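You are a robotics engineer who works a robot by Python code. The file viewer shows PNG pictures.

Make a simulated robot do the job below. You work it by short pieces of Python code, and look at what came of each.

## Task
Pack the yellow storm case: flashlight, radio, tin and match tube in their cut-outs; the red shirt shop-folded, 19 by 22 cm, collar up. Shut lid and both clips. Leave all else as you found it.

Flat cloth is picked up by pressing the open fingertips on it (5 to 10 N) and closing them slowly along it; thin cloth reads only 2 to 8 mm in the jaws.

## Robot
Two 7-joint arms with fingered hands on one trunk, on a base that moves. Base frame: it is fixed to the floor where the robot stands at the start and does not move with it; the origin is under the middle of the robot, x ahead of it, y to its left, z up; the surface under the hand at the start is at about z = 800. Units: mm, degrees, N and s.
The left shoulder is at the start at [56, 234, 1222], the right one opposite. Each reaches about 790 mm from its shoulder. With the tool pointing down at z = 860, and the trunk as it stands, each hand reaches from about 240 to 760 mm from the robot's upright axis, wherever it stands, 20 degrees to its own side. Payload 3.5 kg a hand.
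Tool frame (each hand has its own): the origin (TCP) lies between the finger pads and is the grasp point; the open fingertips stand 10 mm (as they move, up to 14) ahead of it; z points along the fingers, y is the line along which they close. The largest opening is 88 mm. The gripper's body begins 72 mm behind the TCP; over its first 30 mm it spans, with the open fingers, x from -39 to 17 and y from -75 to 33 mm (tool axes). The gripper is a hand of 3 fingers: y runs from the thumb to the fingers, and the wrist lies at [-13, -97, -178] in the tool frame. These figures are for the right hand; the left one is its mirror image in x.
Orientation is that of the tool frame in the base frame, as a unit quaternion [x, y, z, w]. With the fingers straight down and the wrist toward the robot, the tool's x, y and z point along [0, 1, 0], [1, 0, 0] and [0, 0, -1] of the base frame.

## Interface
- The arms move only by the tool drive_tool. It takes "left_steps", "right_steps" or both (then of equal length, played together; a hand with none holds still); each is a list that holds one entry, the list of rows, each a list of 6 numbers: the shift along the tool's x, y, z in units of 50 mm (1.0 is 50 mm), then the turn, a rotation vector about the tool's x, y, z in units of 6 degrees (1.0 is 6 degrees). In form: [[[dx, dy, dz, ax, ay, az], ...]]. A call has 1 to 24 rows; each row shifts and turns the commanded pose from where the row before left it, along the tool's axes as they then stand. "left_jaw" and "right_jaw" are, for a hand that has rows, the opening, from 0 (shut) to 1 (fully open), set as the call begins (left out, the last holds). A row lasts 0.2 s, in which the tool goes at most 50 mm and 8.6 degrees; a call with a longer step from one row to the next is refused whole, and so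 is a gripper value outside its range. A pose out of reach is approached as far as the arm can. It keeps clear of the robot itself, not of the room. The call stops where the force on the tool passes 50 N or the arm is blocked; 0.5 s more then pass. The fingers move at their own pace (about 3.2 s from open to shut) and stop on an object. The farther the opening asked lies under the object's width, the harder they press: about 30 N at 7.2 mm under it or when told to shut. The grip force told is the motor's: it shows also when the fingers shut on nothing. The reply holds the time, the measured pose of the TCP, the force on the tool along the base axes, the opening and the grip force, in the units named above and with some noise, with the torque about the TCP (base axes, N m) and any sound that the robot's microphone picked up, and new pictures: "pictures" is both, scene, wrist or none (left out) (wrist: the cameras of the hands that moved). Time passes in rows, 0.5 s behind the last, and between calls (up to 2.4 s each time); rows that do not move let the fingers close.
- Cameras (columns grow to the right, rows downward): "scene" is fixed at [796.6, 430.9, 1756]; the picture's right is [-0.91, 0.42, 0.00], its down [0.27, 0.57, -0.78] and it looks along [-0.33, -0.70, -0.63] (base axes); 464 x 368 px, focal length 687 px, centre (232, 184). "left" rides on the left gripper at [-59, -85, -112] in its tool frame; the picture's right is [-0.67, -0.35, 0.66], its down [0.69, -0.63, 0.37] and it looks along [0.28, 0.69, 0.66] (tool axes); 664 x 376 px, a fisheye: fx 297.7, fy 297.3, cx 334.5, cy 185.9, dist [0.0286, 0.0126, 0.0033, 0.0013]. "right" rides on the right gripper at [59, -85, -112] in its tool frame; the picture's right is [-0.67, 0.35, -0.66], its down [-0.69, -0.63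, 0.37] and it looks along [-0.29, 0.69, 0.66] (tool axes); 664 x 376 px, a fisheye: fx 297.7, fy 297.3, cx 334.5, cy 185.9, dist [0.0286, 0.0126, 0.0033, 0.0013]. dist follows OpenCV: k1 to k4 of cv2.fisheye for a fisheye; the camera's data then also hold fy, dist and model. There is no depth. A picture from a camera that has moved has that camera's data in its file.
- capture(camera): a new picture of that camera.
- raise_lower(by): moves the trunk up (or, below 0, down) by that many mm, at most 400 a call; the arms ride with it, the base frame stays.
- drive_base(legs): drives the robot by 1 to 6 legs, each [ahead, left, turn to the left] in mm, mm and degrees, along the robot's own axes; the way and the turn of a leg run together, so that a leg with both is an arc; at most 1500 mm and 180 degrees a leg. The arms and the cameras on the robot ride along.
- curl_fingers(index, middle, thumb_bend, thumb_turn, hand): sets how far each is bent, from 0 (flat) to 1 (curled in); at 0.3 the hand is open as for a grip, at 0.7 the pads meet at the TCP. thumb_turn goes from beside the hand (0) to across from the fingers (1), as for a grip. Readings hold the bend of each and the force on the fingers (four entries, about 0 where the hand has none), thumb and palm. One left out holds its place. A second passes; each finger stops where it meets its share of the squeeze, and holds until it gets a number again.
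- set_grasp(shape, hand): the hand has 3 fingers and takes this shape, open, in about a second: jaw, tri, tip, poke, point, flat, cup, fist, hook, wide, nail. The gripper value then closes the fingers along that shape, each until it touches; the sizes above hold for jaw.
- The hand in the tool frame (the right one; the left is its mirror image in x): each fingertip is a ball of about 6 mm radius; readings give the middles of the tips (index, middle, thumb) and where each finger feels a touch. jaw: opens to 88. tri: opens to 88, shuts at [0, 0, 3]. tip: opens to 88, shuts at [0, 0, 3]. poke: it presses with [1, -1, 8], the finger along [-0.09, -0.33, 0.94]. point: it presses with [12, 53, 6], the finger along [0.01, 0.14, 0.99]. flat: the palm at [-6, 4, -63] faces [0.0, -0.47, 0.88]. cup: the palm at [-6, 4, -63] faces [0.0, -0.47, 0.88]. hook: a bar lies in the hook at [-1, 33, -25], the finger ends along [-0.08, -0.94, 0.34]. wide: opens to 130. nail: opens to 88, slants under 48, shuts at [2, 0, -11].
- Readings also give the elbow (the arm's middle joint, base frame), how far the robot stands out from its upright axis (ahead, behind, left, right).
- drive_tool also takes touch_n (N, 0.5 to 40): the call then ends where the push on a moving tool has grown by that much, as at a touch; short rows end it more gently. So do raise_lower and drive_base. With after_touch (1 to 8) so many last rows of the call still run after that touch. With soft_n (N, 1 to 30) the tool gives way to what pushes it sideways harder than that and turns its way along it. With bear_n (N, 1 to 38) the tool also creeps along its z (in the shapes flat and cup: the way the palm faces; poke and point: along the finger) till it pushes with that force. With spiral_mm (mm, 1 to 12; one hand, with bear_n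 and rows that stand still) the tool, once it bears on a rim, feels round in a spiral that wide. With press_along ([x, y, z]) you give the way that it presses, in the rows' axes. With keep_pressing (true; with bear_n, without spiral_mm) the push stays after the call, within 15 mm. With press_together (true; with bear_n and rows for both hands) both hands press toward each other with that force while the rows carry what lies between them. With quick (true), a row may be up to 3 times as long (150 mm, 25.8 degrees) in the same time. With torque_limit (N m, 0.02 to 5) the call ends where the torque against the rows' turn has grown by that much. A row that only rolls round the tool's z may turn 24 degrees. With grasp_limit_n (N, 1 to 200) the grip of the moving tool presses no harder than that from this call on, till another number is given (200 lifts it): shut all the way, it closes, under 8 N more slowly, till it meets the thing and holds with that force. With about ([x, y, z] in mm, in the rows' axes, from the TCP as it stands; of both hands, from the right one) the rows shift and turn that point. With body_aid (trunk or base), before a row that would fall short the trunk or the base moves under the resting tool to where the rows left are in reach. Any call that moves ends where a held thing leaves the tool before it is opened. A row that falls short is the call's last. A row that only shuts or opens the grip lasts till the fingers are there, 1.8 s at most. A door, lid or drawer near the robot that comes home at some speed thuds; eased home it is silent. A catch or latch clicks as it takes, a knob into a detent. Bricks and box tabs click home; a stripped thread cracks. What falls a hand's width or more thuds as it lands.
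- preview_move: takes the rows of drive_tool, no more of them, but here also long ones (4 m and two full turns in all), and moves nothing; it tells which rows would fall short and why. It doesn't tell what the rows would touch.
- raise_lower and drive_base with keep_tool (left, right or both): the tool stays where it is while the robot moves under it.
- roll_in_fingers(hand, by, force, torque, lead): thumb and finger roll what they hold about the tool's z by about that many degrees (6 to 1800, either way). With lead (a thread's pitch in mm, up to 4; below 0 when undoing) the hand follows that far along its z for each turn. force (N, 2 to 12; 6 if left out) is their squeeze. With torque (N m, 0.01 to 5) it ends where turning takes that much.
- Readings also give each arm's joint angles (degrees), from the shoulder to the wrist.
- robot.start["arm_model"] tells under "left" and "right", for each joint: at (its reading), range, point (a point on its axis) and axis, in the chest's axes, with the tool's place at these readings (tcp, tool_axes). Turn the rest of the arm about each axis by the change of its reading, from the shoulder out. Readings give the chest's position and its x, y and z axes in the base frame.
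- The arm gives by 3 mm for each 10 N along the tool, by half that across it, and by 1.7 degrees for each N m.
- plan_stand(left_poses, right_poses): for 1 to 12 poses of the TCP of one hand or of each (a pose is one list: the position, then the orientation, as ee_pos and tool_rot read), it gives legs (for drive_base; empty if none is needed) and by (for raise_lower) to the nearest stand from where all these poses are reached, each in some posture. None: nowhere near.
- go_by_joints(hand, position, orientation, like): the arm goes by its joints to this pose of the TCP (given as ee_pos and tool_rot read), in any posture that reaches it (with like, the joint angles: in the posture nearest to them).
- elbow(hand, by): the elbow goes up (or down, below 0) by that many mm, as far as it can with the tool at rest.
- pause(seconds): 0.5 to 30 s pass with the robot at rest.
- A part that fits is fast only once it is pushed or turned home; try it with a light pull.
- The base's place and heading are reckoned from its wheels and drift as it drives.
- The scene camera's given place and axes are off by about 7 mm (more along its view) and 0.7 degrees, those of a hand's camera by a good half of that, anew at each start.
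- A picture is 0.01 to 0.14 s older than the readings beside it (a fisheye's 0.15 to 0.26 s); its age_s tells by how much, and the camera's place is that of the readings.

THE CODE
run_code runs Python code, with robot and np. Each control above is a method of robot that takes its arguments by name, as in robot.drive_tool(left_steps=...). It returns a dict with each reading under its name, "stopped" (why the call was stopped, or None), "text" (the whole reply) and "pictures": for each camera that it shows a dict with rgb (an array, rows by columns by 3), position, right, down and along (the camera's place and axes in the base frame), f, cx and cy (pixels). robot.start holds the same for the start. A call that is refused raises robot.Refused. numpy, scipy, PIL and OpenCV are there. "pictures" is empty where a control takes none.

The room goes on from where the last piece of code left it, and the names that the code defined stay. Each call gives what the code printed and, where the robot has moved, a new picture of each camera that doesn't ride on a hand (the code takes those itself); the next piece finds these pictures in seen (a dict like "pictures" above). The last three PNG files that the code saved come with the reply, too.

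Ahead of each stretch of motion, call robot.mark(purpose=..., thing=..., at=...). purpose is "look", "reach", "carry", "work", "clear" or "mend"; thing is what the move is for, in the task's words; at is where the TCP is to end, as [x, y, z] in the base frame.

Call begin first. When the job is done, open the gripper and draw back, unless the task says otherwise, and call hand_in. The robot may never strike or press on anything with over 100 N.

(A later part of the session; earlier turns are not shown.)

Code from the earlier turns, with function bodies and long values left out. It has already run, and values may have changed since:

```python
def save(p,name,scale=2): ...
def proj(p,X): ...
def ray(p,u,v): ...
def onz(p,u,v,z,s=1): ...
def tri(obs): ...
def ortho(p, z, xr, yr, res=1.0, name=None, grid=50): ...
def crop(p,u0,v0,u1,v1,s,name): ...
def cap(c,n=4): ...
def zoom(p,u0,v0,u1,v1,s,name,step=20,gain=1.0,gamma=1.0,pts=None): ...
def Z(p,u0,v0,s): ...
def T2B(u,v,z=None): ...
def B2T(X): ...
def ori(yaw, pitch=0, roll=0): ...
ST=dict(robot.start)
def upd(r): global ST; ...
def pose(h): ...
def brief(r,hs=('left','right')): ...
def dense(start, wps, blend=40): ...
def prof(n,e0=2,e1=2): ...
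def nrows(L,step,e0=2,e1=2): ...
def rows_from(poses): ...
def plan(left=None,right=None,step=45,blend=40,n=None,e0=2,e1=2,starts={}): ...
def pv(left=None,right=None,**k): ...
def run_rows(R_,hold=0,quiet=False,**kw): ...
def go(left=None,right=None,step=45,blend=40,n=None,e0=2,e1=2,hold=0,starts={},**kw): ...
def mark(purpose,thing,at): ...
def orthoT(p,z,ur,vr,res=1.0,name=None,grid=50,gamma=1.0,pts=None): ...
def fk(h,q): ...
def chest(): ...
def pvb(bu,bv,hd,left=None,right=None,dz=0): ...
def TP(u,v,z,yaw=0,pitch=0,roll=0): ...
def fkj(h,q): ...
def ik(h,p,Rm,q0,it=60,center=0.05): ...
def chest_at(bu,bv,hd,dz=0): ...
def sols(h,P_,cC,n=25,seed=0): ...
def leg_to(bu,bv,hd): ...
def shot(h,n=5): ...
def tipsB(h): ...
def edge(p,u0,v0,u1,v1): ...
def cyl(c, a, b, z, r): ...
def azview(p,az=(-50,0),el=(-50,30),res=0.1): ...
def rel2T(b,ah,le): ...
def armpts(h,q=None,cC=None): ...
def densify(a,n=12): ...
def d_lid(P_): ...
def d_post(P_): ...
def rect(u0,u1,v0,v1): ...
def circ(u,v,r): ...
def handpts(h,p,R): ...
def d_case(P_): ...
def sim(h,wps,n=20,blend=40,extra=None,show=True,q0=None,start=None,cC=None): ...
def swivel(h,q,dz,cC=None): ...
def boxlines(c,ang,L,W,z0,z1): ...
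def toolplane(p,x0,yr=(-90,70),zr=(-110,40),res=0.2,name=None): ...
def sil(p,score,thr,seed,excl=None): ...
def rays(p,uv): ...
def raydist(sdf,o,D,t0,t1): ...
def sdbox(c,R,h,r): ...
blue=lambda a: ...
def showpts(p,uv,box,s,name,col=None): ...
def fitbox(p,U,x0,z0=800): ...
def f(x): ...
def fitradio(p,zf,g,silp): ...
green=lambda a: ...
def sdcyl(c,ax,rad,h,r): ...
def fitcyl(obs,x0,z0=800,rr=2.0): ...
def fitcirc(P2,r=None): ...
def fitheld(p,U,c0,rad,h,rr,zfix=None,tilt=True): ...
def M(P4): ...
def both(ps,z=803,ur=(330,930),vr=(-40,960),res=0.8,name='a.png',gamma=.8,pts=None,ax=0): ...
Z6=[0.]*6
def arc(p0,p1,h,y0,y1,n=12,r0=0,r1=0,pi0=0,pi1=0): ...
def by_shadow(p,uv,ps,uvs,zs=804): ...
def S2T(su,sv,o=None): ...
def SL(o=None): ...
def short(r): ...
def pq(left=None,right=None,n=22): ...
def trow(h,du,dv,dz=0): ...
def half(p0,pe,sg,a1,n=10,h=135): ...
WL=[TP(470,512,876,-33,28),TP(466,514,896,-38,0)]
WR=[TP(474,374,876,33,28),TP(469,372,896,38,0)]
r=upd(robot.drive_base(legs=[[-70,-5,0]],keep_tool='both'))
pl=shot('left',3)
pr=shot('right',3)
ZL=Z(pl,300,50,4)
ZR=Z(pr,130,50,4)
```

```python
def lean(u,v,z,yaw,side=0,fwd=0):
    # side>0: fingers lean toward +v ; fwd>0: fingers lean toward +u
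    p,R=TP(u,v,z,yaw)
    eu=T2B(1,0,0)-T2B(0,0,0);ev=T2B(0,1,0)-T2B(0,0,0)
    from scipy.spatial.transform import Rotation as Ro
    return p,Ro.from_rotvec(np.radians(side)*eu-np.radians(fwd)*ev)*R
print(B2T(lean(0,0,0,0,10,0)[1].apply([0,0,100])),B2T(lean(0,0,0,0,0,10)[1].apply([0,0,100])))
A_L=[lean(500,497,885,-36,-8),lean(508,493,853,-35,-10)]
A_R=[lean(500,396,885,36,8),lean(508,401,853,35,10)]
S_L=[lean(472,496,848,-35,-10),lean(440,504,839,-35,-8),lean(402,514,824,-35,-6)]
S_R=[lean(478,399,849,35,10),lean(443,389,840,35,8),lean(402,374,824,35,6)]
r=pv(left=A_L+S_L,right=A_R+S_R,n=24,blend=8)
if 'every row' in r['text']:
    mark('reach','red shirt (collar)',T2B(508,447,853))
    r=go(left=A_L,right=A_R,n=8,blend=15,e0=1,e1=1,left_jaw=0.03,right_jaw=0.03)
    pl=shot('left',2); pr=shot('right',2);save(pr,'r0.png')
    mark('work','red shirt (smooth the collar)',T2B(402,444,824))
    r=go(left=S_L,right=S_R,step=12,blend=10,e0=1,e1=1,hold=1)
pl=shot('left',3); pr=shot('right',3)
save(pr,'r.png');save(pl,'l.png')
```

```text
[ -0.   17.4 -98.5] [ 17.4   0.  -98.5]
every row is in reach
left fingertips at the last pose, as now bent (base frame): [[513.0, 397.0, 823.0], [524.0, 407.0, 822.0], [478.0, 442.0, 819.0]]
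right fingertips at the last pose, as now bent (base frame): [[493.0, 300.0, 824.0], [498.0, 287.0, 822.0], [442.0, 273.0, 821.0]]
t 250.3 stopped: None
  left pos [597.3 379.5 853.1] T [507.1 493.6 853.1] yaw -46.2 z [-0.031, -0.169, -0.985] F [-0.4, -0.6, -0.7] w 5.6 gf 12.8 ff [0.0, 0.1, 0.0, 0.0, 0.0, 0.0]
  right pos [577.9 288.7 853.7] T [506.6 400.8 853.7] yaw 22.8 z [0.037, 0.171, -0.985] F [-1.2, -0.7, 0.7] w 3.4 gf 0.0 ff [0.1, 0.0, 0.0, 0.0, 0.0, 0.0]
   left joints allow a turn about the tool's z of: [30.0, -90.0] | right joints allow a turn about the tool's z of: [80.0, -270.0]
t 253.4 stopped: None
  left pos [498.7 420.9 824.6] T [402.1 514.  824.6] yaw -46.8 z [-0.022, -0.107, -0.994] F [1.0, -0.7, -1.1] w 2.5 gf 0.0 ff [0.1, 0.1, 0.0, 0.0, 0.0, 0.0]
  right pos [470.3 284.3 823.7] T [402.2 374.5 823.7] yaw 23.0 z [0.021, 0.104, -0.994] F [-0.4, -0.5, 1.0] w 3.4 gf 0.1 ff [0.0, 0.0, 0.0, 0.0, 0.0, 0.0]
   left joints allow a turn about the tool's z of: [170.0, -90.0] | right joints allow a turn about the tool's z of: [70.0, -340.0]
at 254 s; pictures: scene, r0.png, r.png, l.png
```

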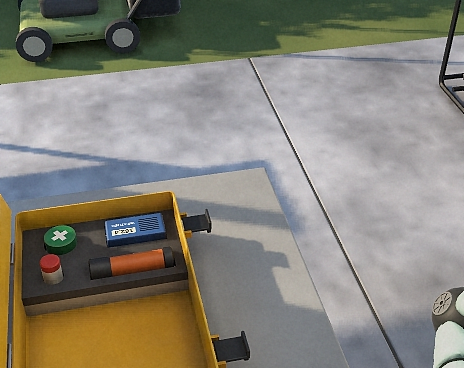

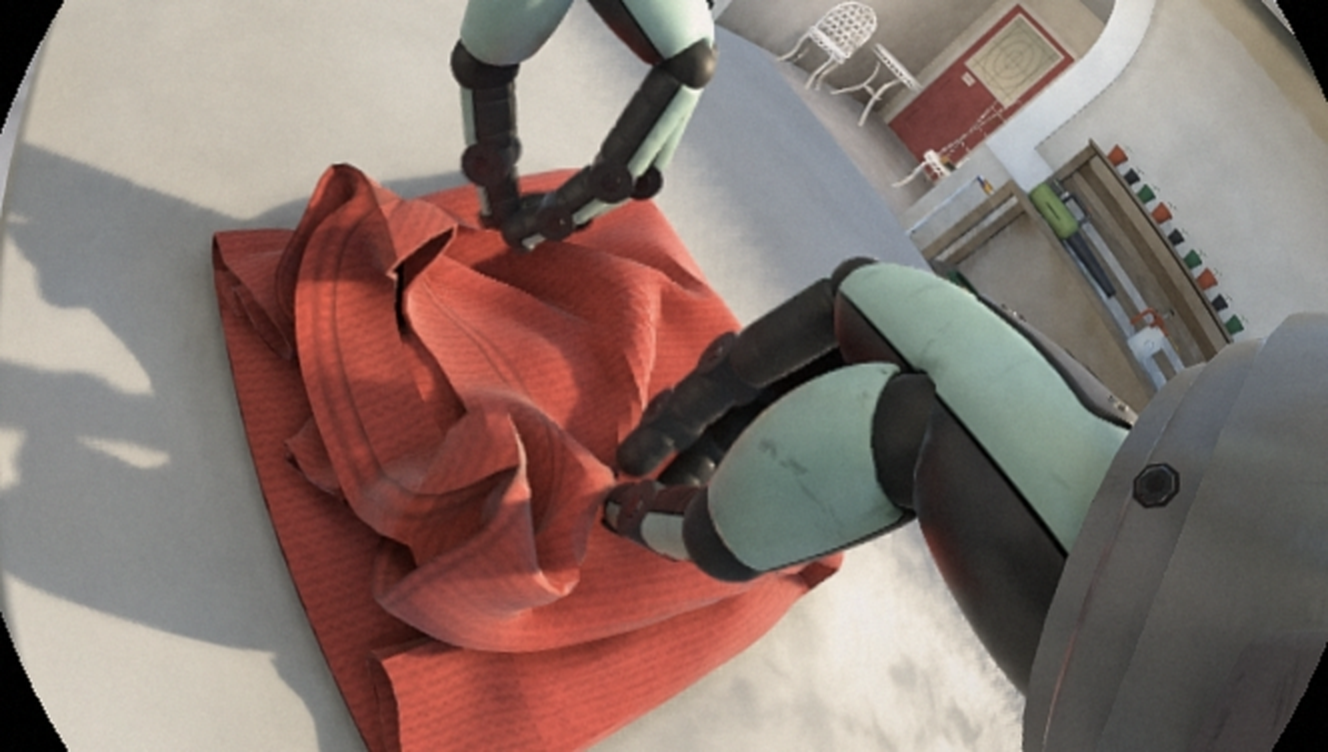

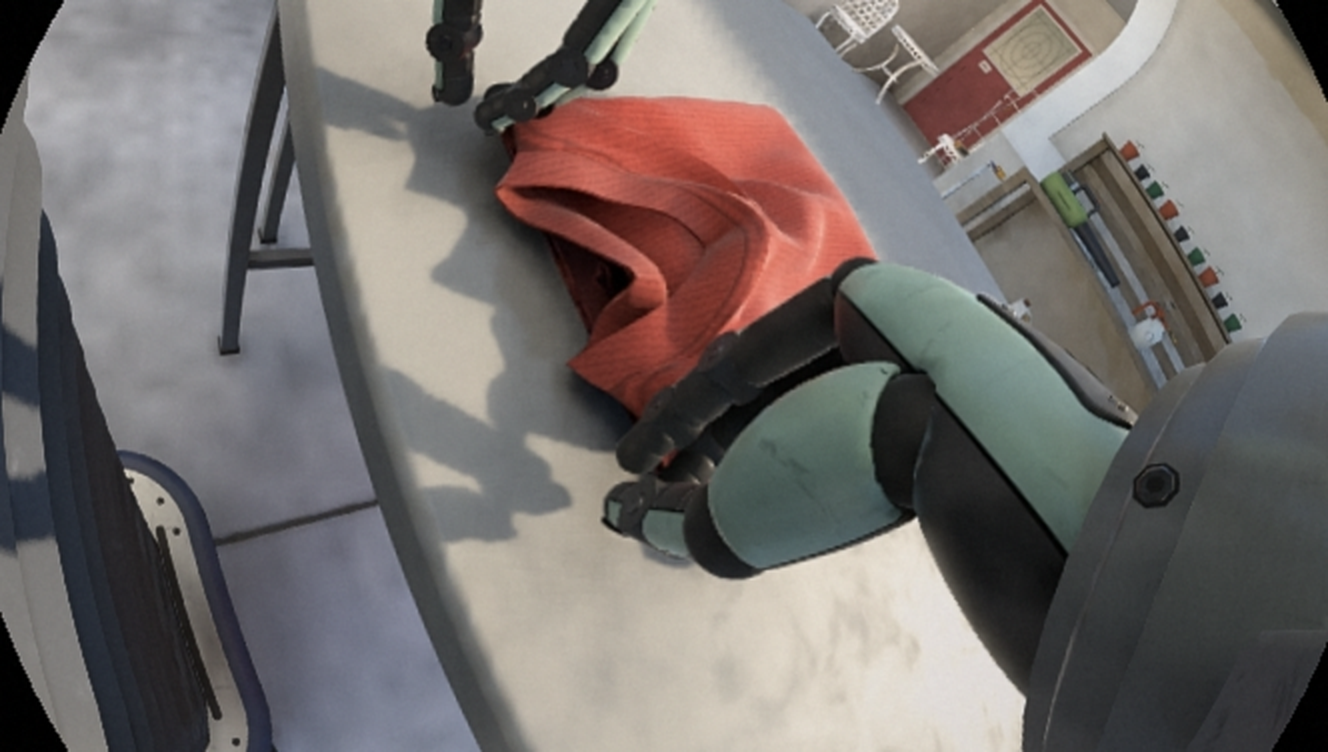

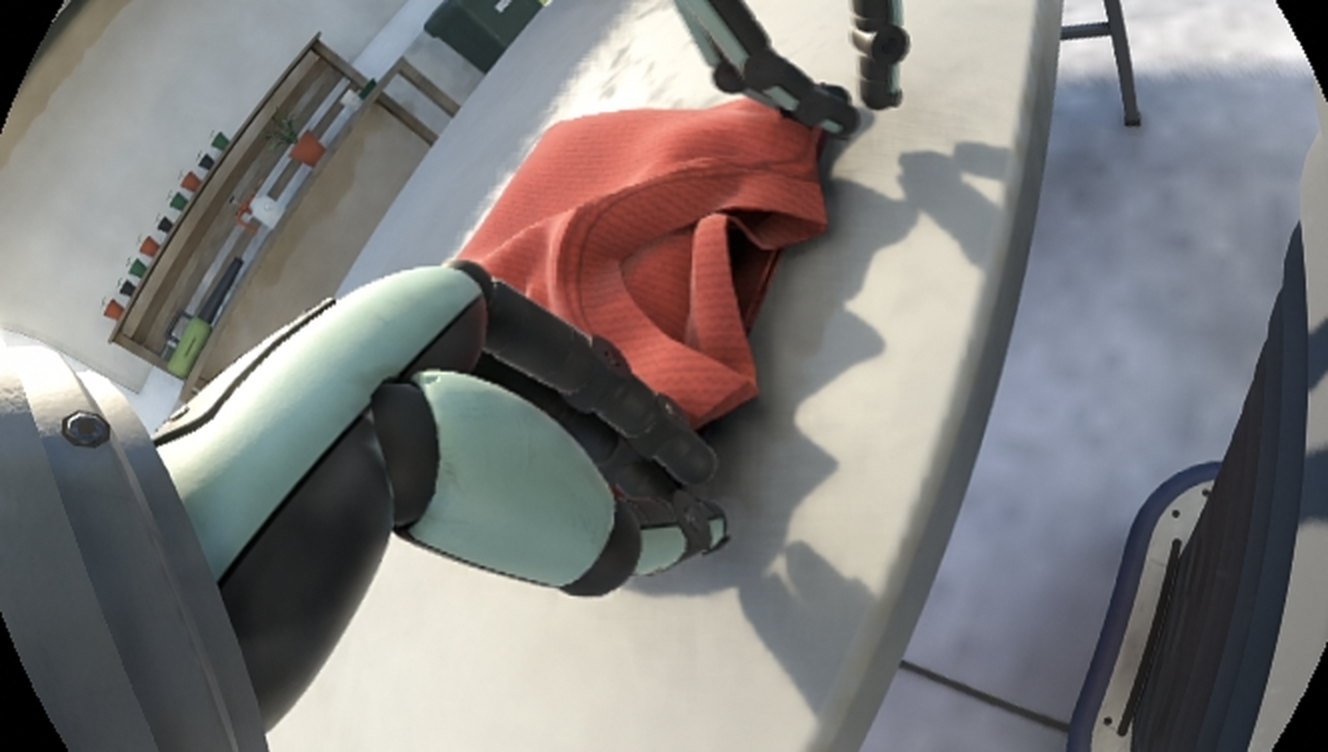

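```python
mark('reach','red shirt (both sides of the bundle)',T2B(445,440,885))
WL=[TP(400,522,860,-42),TP(440,528,888,-68)];WR=[TP(400,364,860,42),TP(443,352,888,68)]
r=pv(left=WL,right=WR)
if 'every row' in r['text']:
    r=go(left=WL,right=WR,n=8,blend=20,e0=1,e1=1,hold=1,left_jaw=0.45,right_jaw=0.45)
pl=shot('left',3); pr=shot('right',3)
save(pr,'r.png');save(pl,'l.png')
both([pl,pr],818,(350,680),(290,600),0.5,'c.png',ax=1)
```

```text
every row is in reach
left fingertips at the last pose, as now bent (base frame): [[535.0, 419.0, 885.0], [548.0, 421.0, 885.0], [538.0, 435.0, 885.0]]
right fingertips at the last pose, as now bent (base frame): [[505.0, 263.0, 885.0], [517.0, 255.0, 885.0], [501.0, 247.0, 886.0]]
t 256.8 stopped: None
  left pos [538.6 426.7 887.8] T [440.  527.8 887.8] yaw -79.4 z [0.002, 0.002, -1.0] F [0.1, 0.2, -1.1] w 38.1 gf 0.1 ff [0.0, 0.0, 0.0, 0.0, 0.1, 0.1]
  right pos [504.9 254.  887.8] T [442.3 351.9 887.8] yaw 56.2 z [0.0, -0.006, -1.0] F [-0.4, -0.4, 0.7] w 39.5 gf 0.0 ff [0.0, 0.1, 0.0, 0.0, 0.0, 0.1]
   left joints allow a turn about the tool's z of: [260.0, -80.0] | right joints allow a turn about the tool's z of: [110.0, -260.0]
at 257 s; pictures: scene, r.png, l.png, c.png
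```

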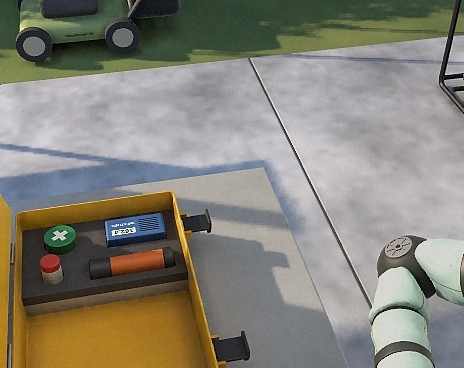

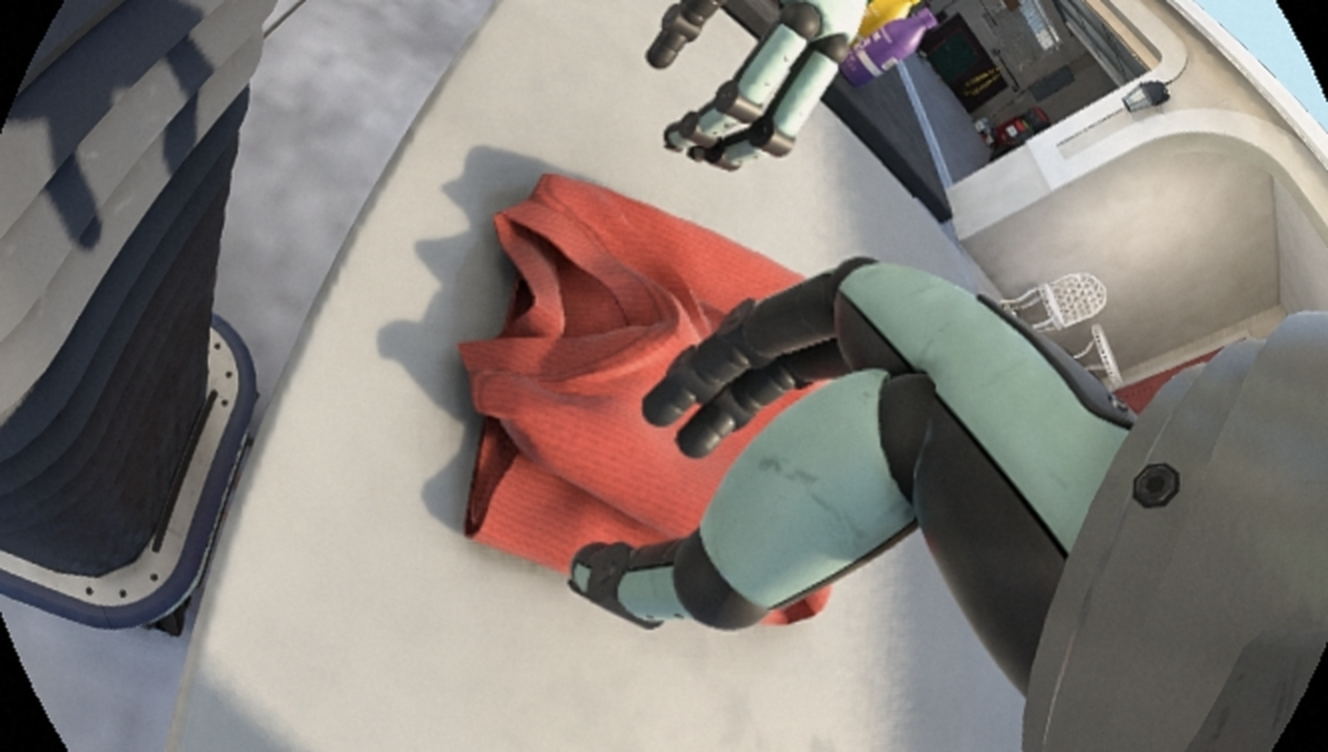

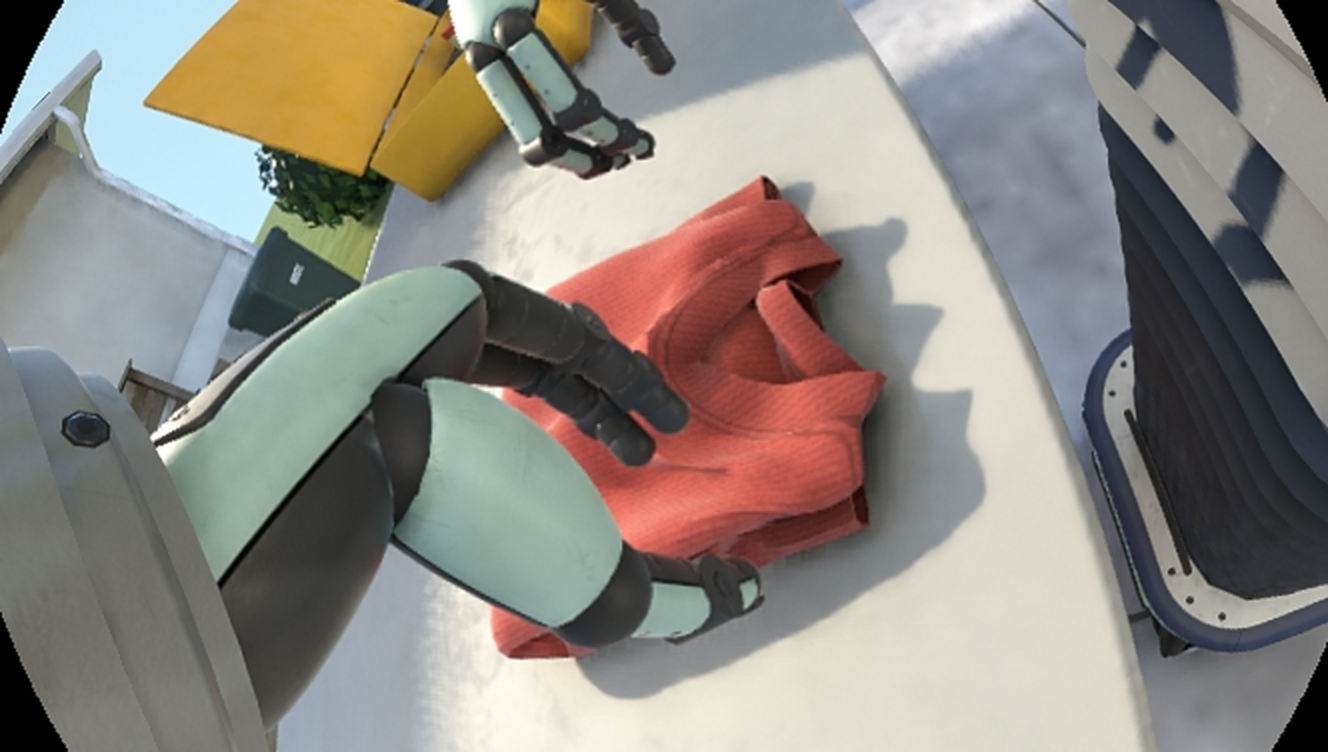

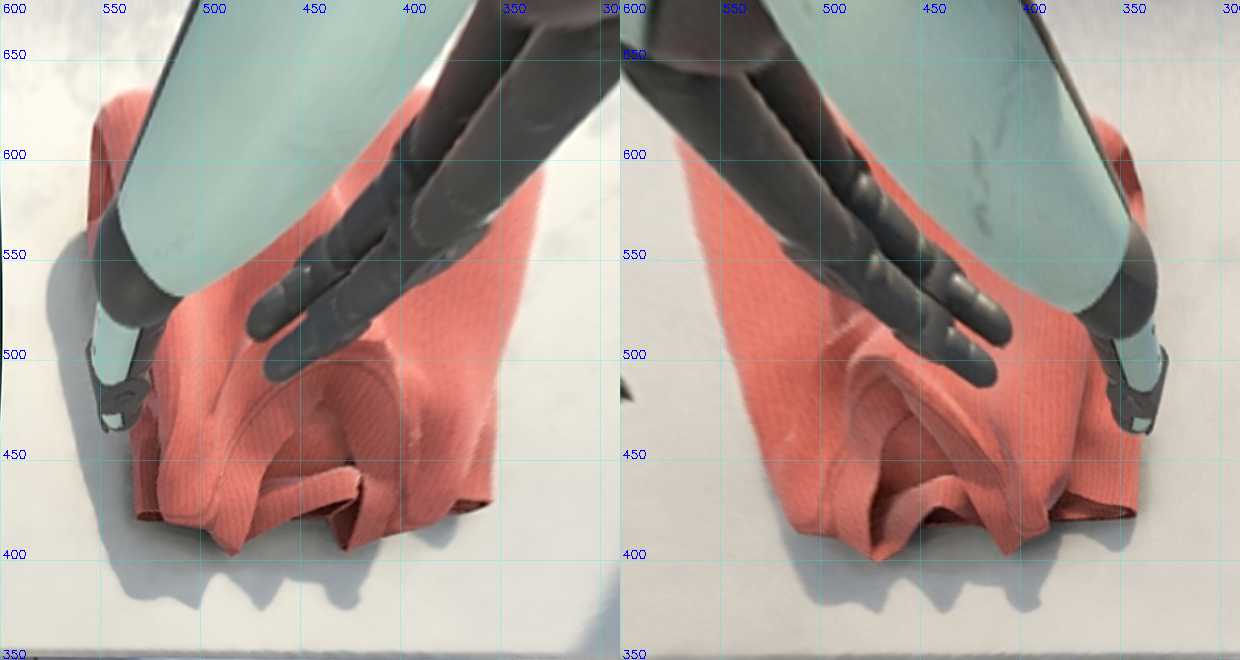

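```python
WL=[TP(445,517,855,-70,7),TP(446,517,826,-70,9)];WR=[TP(449,364,855,70,7),TP(450,365,826,70,9)]
r=pv(left=WL+[TP(446,517,812,-70,9)],right=WR+[TP(450,365,812,70,9)])
if 'every row' in r['text']:
    mark('reach','red shirt (both sides of the bundle)',T2B(448,441,815))
    r=go(left=WL,right=WR,n=6,blend=15,e0=1,e1=2,left_jaw=0.49,right_jaw=0.59)
    pl=shot('left',2); pr=shot('right',2)
    zoom(pl,260,130,480,350,5,'a.png',gamma=.8);zoom(pr,190,130,410,350,5,'b.png',gamma=.8)
    for h in('left','right'):
        p,R=pose(h);print(h,[B2T(p+R.apply(t)).round(0) for t in ST[h+'_fingertips']])
```

```text
every row is in reach
left fingertips at the last pose, as now bent (base frame): [[540.0, 388.0, 813.0], [554.0, 390.0, 813.0], [538.0, 440.0, 805.0]]
right fingertips at the last pose, as now bent (base frame): [[525.0, 290.0, 813.0], [537.0, 283.0, 814.0], [502.0, 243.0, 806.0]]
t 259.0 stopped: None
  left pos [542.  414.5 826. ] T [445.8 516.6 826. ] yaw -82.2 z [0.019, -0.155, -0.988] F [0.0, 0.0, 0.1] w 42.6 gf 0.1 ff [0.0, 0.0, 0.0, 0.0, 0.0, 0.0]
  right pos [516.2 265.7 826.3] T [451.  365.6 826.3] yaw 58.3 z [0.081, 0.132, -0.988] F [-0.7, -1.0, 1.1] w 50.7 gf 0.1 ff [0.1, 0.1, 0.1, 0.1, 0.1, 0.0]
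   left joints allow a turn about the tool's z of: [10.0, -120.0] | right joints allow a turn about the tool's z of: [110.0, -300.0]
left [array([451., 489., 828.]), array([463., 494., 827.]), array([437., 542., 818.])]
right [array([457., 397., 827.]), array([470., 392., 828.]), array([440., 335., 819.])]
at 259 s; pictures: scene, a.png, b.png
```

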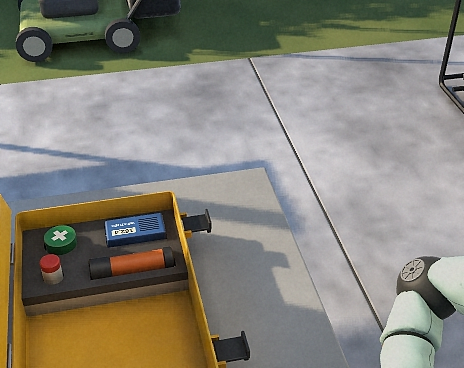

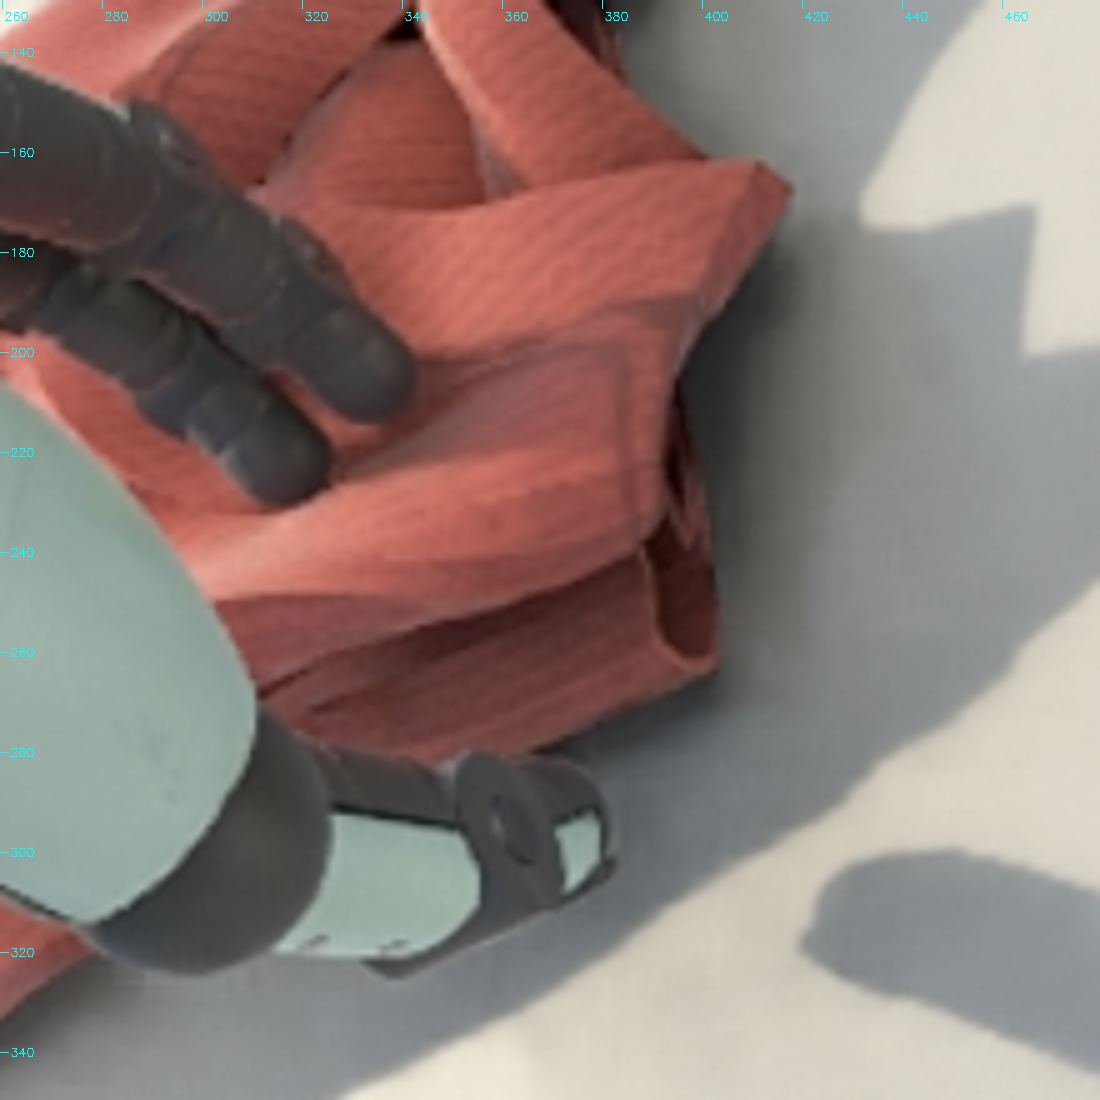

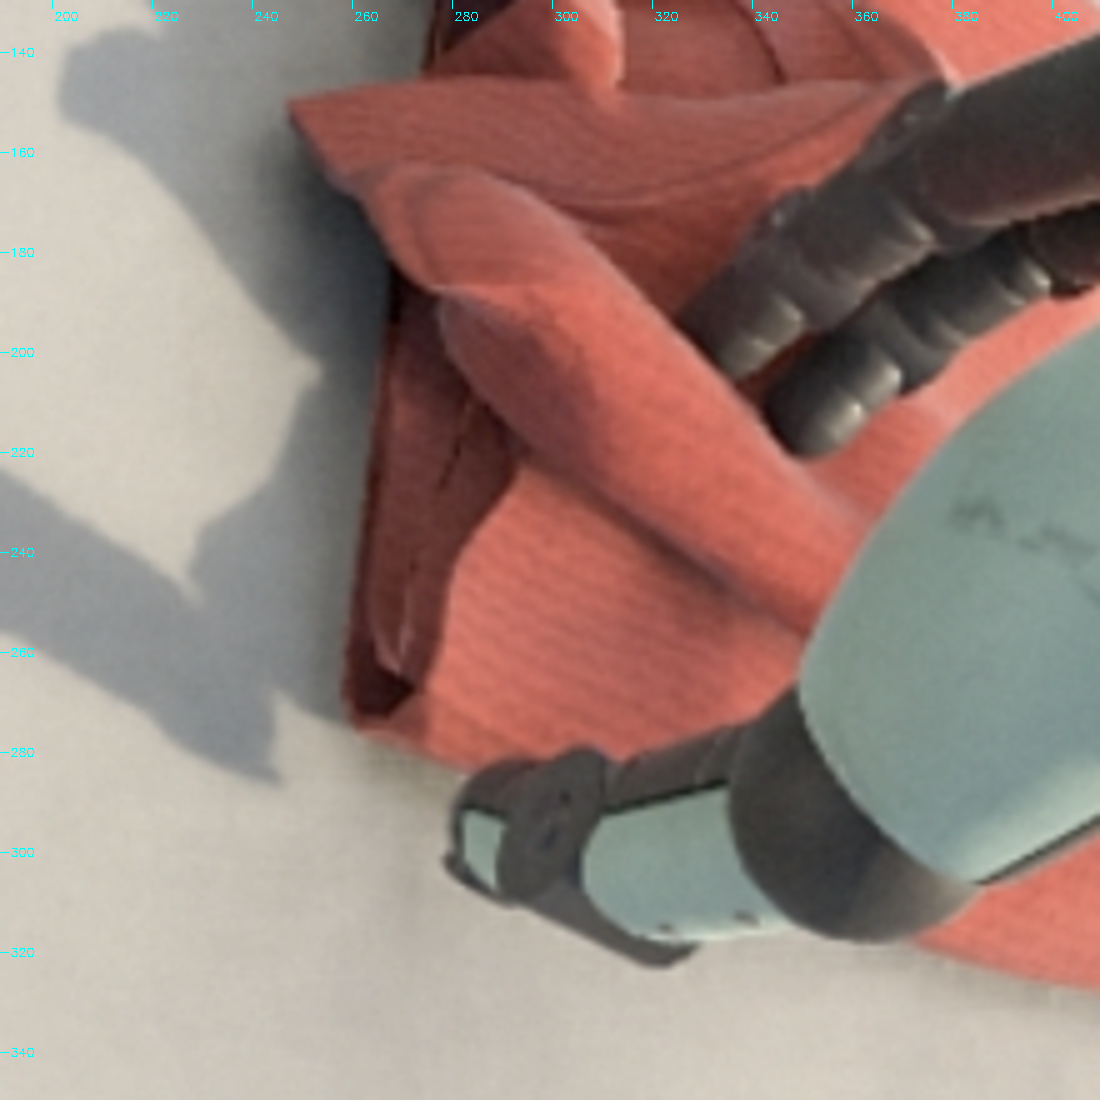

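```python
r=run_rows({'left':[Z6]*8,'right':[Z6]*8},bear_n=7)
for h in('left','right'):
    p,R=pose(h);print(h,[B2T(p+R.apply(t)).round(1) for t in ST[h+'_fingertips']])
pl=shot('left',2); pr=shot('right',2)
zoom(pl,260,130,480,350,5,'a.png',gamma=.8);zoom(pr,190,130,410,350,5,'b.png',gamma=.8)
```

```text
t 261.2 stopped: None
  left pos [542.8 412.7 814.9] T [446.9 515.  814.9] yaw -82.2 z [0.021, -0.154, -0.988] F [0.7, 0.2, 3.9] w 43.4 gf 0.0 ff [0.0, 0.1, 0.0, 0.1, 2.0, 0.1]
  right pos [516.2 266.6 818.4] T [450.8 366.5 818.4] yaw 58.3 z [0.083, 0.132, -0.988] F [0.3, -1.2, 1.7] w 51.5 gf 0.0 ff [0.1, 0.0, 0.0, 0.0, 0.1, 0.0]
   left joints allow a turn about the tool's z of: [10.0, -120.0] | right joints allow a turn about the tool's z of: [100.0, -300.0]
left [array([451.8, 487. , 816.9]), array([464.5, 492. , 815.9]), array([438.2, 540.2, 807.1])]
right [array([456.9, 398.3, 820.7]), array([469.8, 393.5, 820.4]), array([439.7, 336.3, 811.3])]
at 262 s; pictures: scene, a.png, b.png
```

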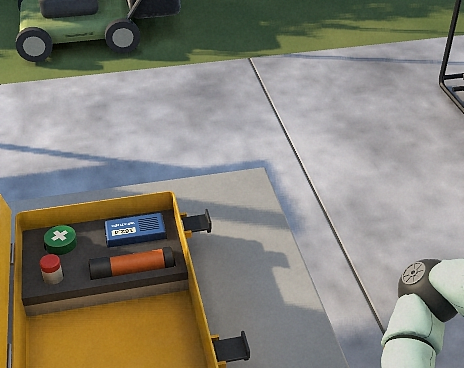

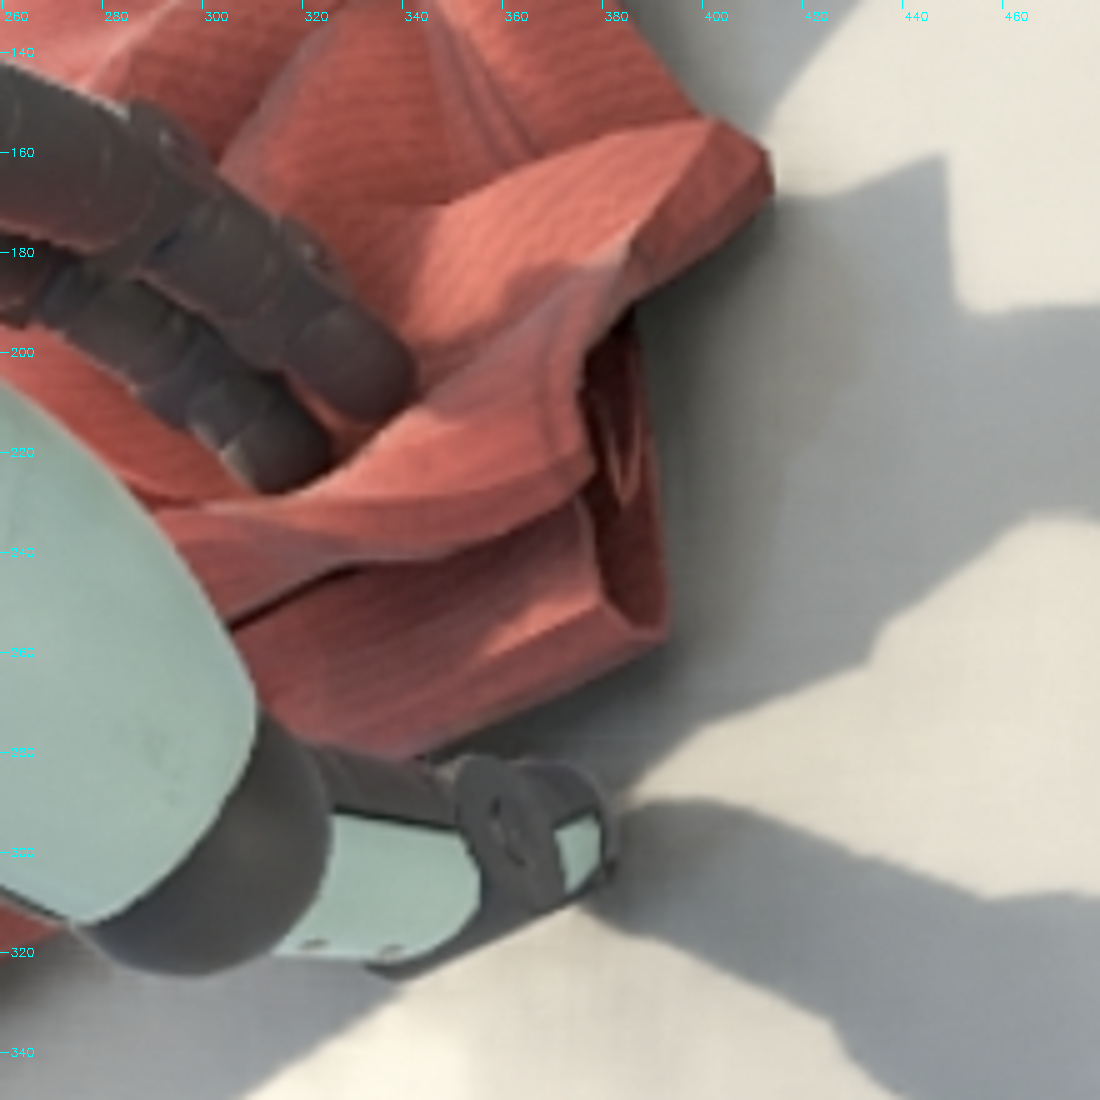

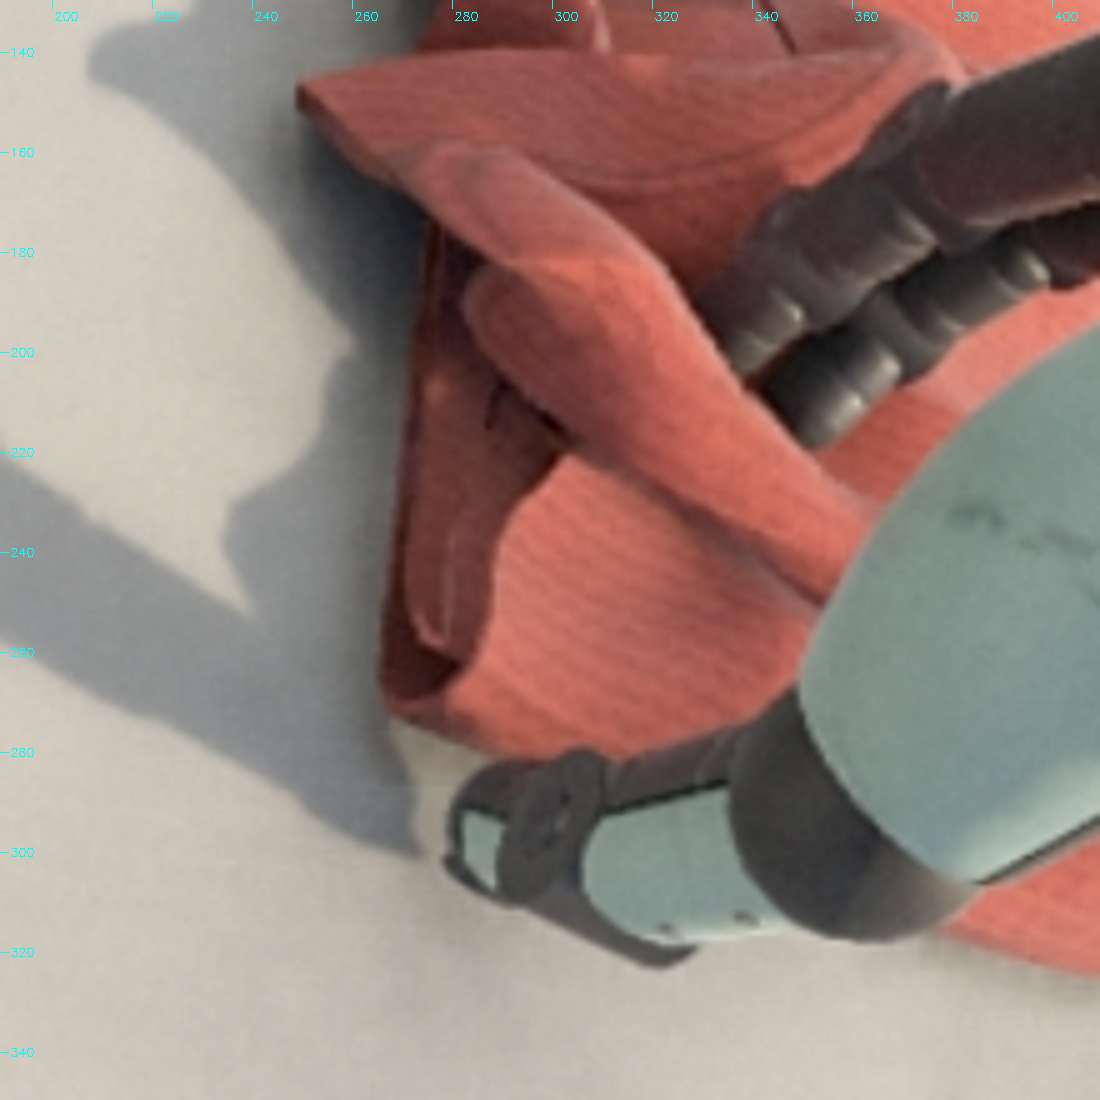

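```python
r=run_rows({'right':[Z6]*4},bear_n=8)
p,R=pose('right');print([B2T(p+R.apply(t)).round(1) for t in ST['right_fingertips']])
if B2T(p+R.apply(ST['right_fingertips'][2]))[2]<809.5:
    r=run_rows({'left':[trow('left',0.4,-1.2)]*8+[Z6]*5,'right':[trow('right',0.5,1.4)]*9+[Z6]*4},left_jaw=0,right_jaw=0,grasp_limit_n=30,bear_n=6)
pl=shot('left',2); pr=shot('right',2)
zoom(pl,240,90,500,350,4,'a.png',gamma=.8);zoom(pr,170,90,430,350,4,'b.png',gamma=.8)
for h in('left','right'):
    p,R=pose(h);print(h,[B2T(p+R.apply(t)).round(1) for t in ST[h+'_fingertips']])
```

```text
t 265.6 stopped: None
  right pos [516.9 267.5 814.7] T [451.3 367.6 814.7] yaw 58.3 z [0.085, 0.133, -0.987] F [-0.7, -1.5, 3.8] w 50.7 gf 0.1 ff [0.1, 0.1, 0.1, 0.0, 0.3, 0.0]
   right joints allow a turn about the tool's z of: [100.0, -300.0]
[array([457.4, 399.3, 817.1]), array([470.3, 394.5, 816.8]), array([440.3, 337.3, 807.5])]
t 268.7 stopped: None
  left pos [543.4 402.  815.9] T [449.7 504.6 815.9] yaw -82.3 z [0.021, -0.161, -0.987] F [-0.3, -0.5, 6.8] w 2.8 gf 29.7 ff [0.1, 0.0, 0.1, 0.1, 0.1, 0.0]
  right pos [525.  279.2 817. ] T [456.8 380.7 817. ] yaw 58.3 z [0.087, 0.137, -0.987] F [-0.4, -0.9, 5.9] w 0.0 gf 30.0 ff [0.0, 0.0, 0.1, 0.0, 0.1, 0.0]
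   left joints allow a turn about the tool's z of: [10.0, -110.0] | right joints allow a turn about the tool's z of: [100.0, -300.0]
left [array([448.6, 494. , 813.4]), array([462. , 497. , 816.3]), array([448.6, 508.1, 814.3])]
right [array([454.1, 387.8, 813.7]), array([465.4, 385.9, 815.9]), array([454.3, 372.8, 813. ])]
at 269 s; pictures: scene, a.png, b.png
```

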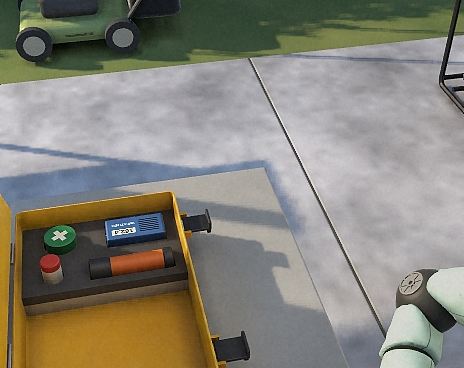

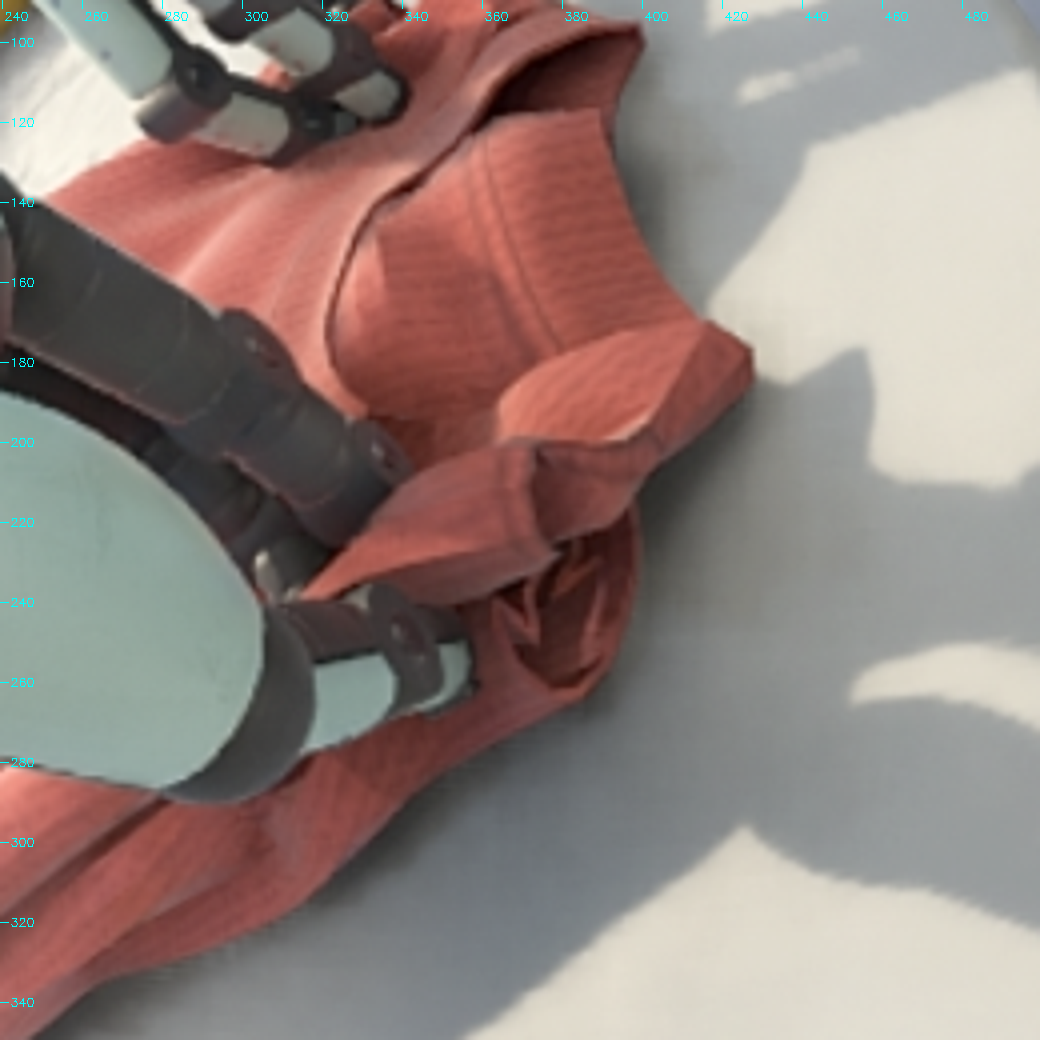

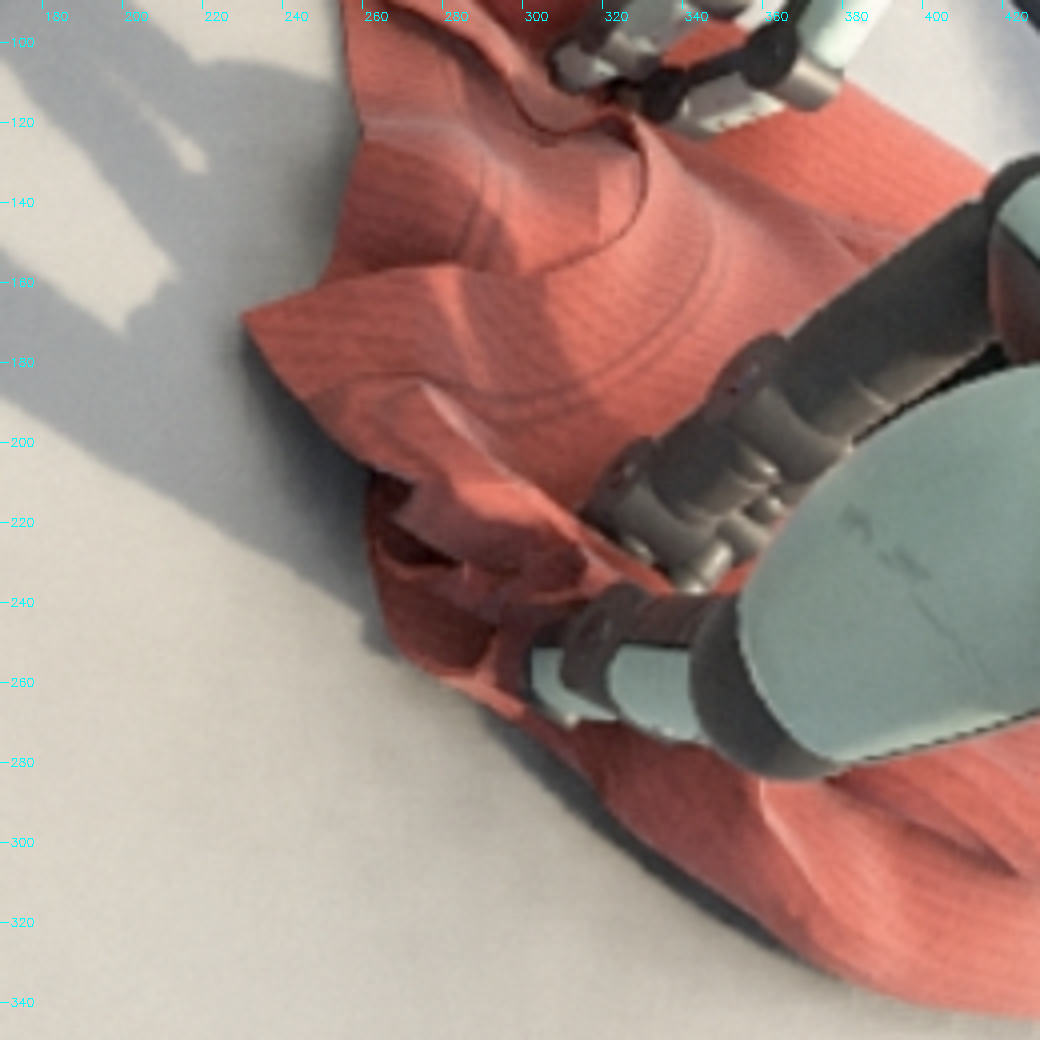

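```python
mark('carry','red shirt',T2B(462,443,865))
WL=[TP(452,505,840,-70,9),TP(460,506,866,-70,9)];WR=[TP(459,380,841,70,9),TP(466,380,867,70,9)]
r=go(left=WL,right=WR,step=12,blend=10,e0=1,e1=1,hold=1)
pl=shot('left',2); pr=shot('right',2)
save(pr,'r.png');save(pl,'l.png')
```

```text
t 271.0 stopped: None
  left pos [554.2 402.1 863.5] T [460.3 506.9 863.5] yaw -81.7 z [0.017, -0.147, -0.989] F [-0.1, 0.0, -2.2] w 2.0 gf 30.2 ff [0.1, 0.0, 0.0, 0.0, 0.0, 0.0]
  right pos [533.3 276.5 864.6] T [465.5 379.7 864.6] yaw 58.2 z [0.084, 0.134, -0.987] F [-0.3, 0.9, -0.6] w 0.0 gf 29.9 ff [0.0, 0.0, 0.0, 0.0, 0.0, 0.0]
   left joints allow a turn about the tool's z of: [10.0, -120.0] | right joints allow a turn about the tool's z of: [110.0, -250.0]
at 272 s; pictures: scene, r.png, l.png
```

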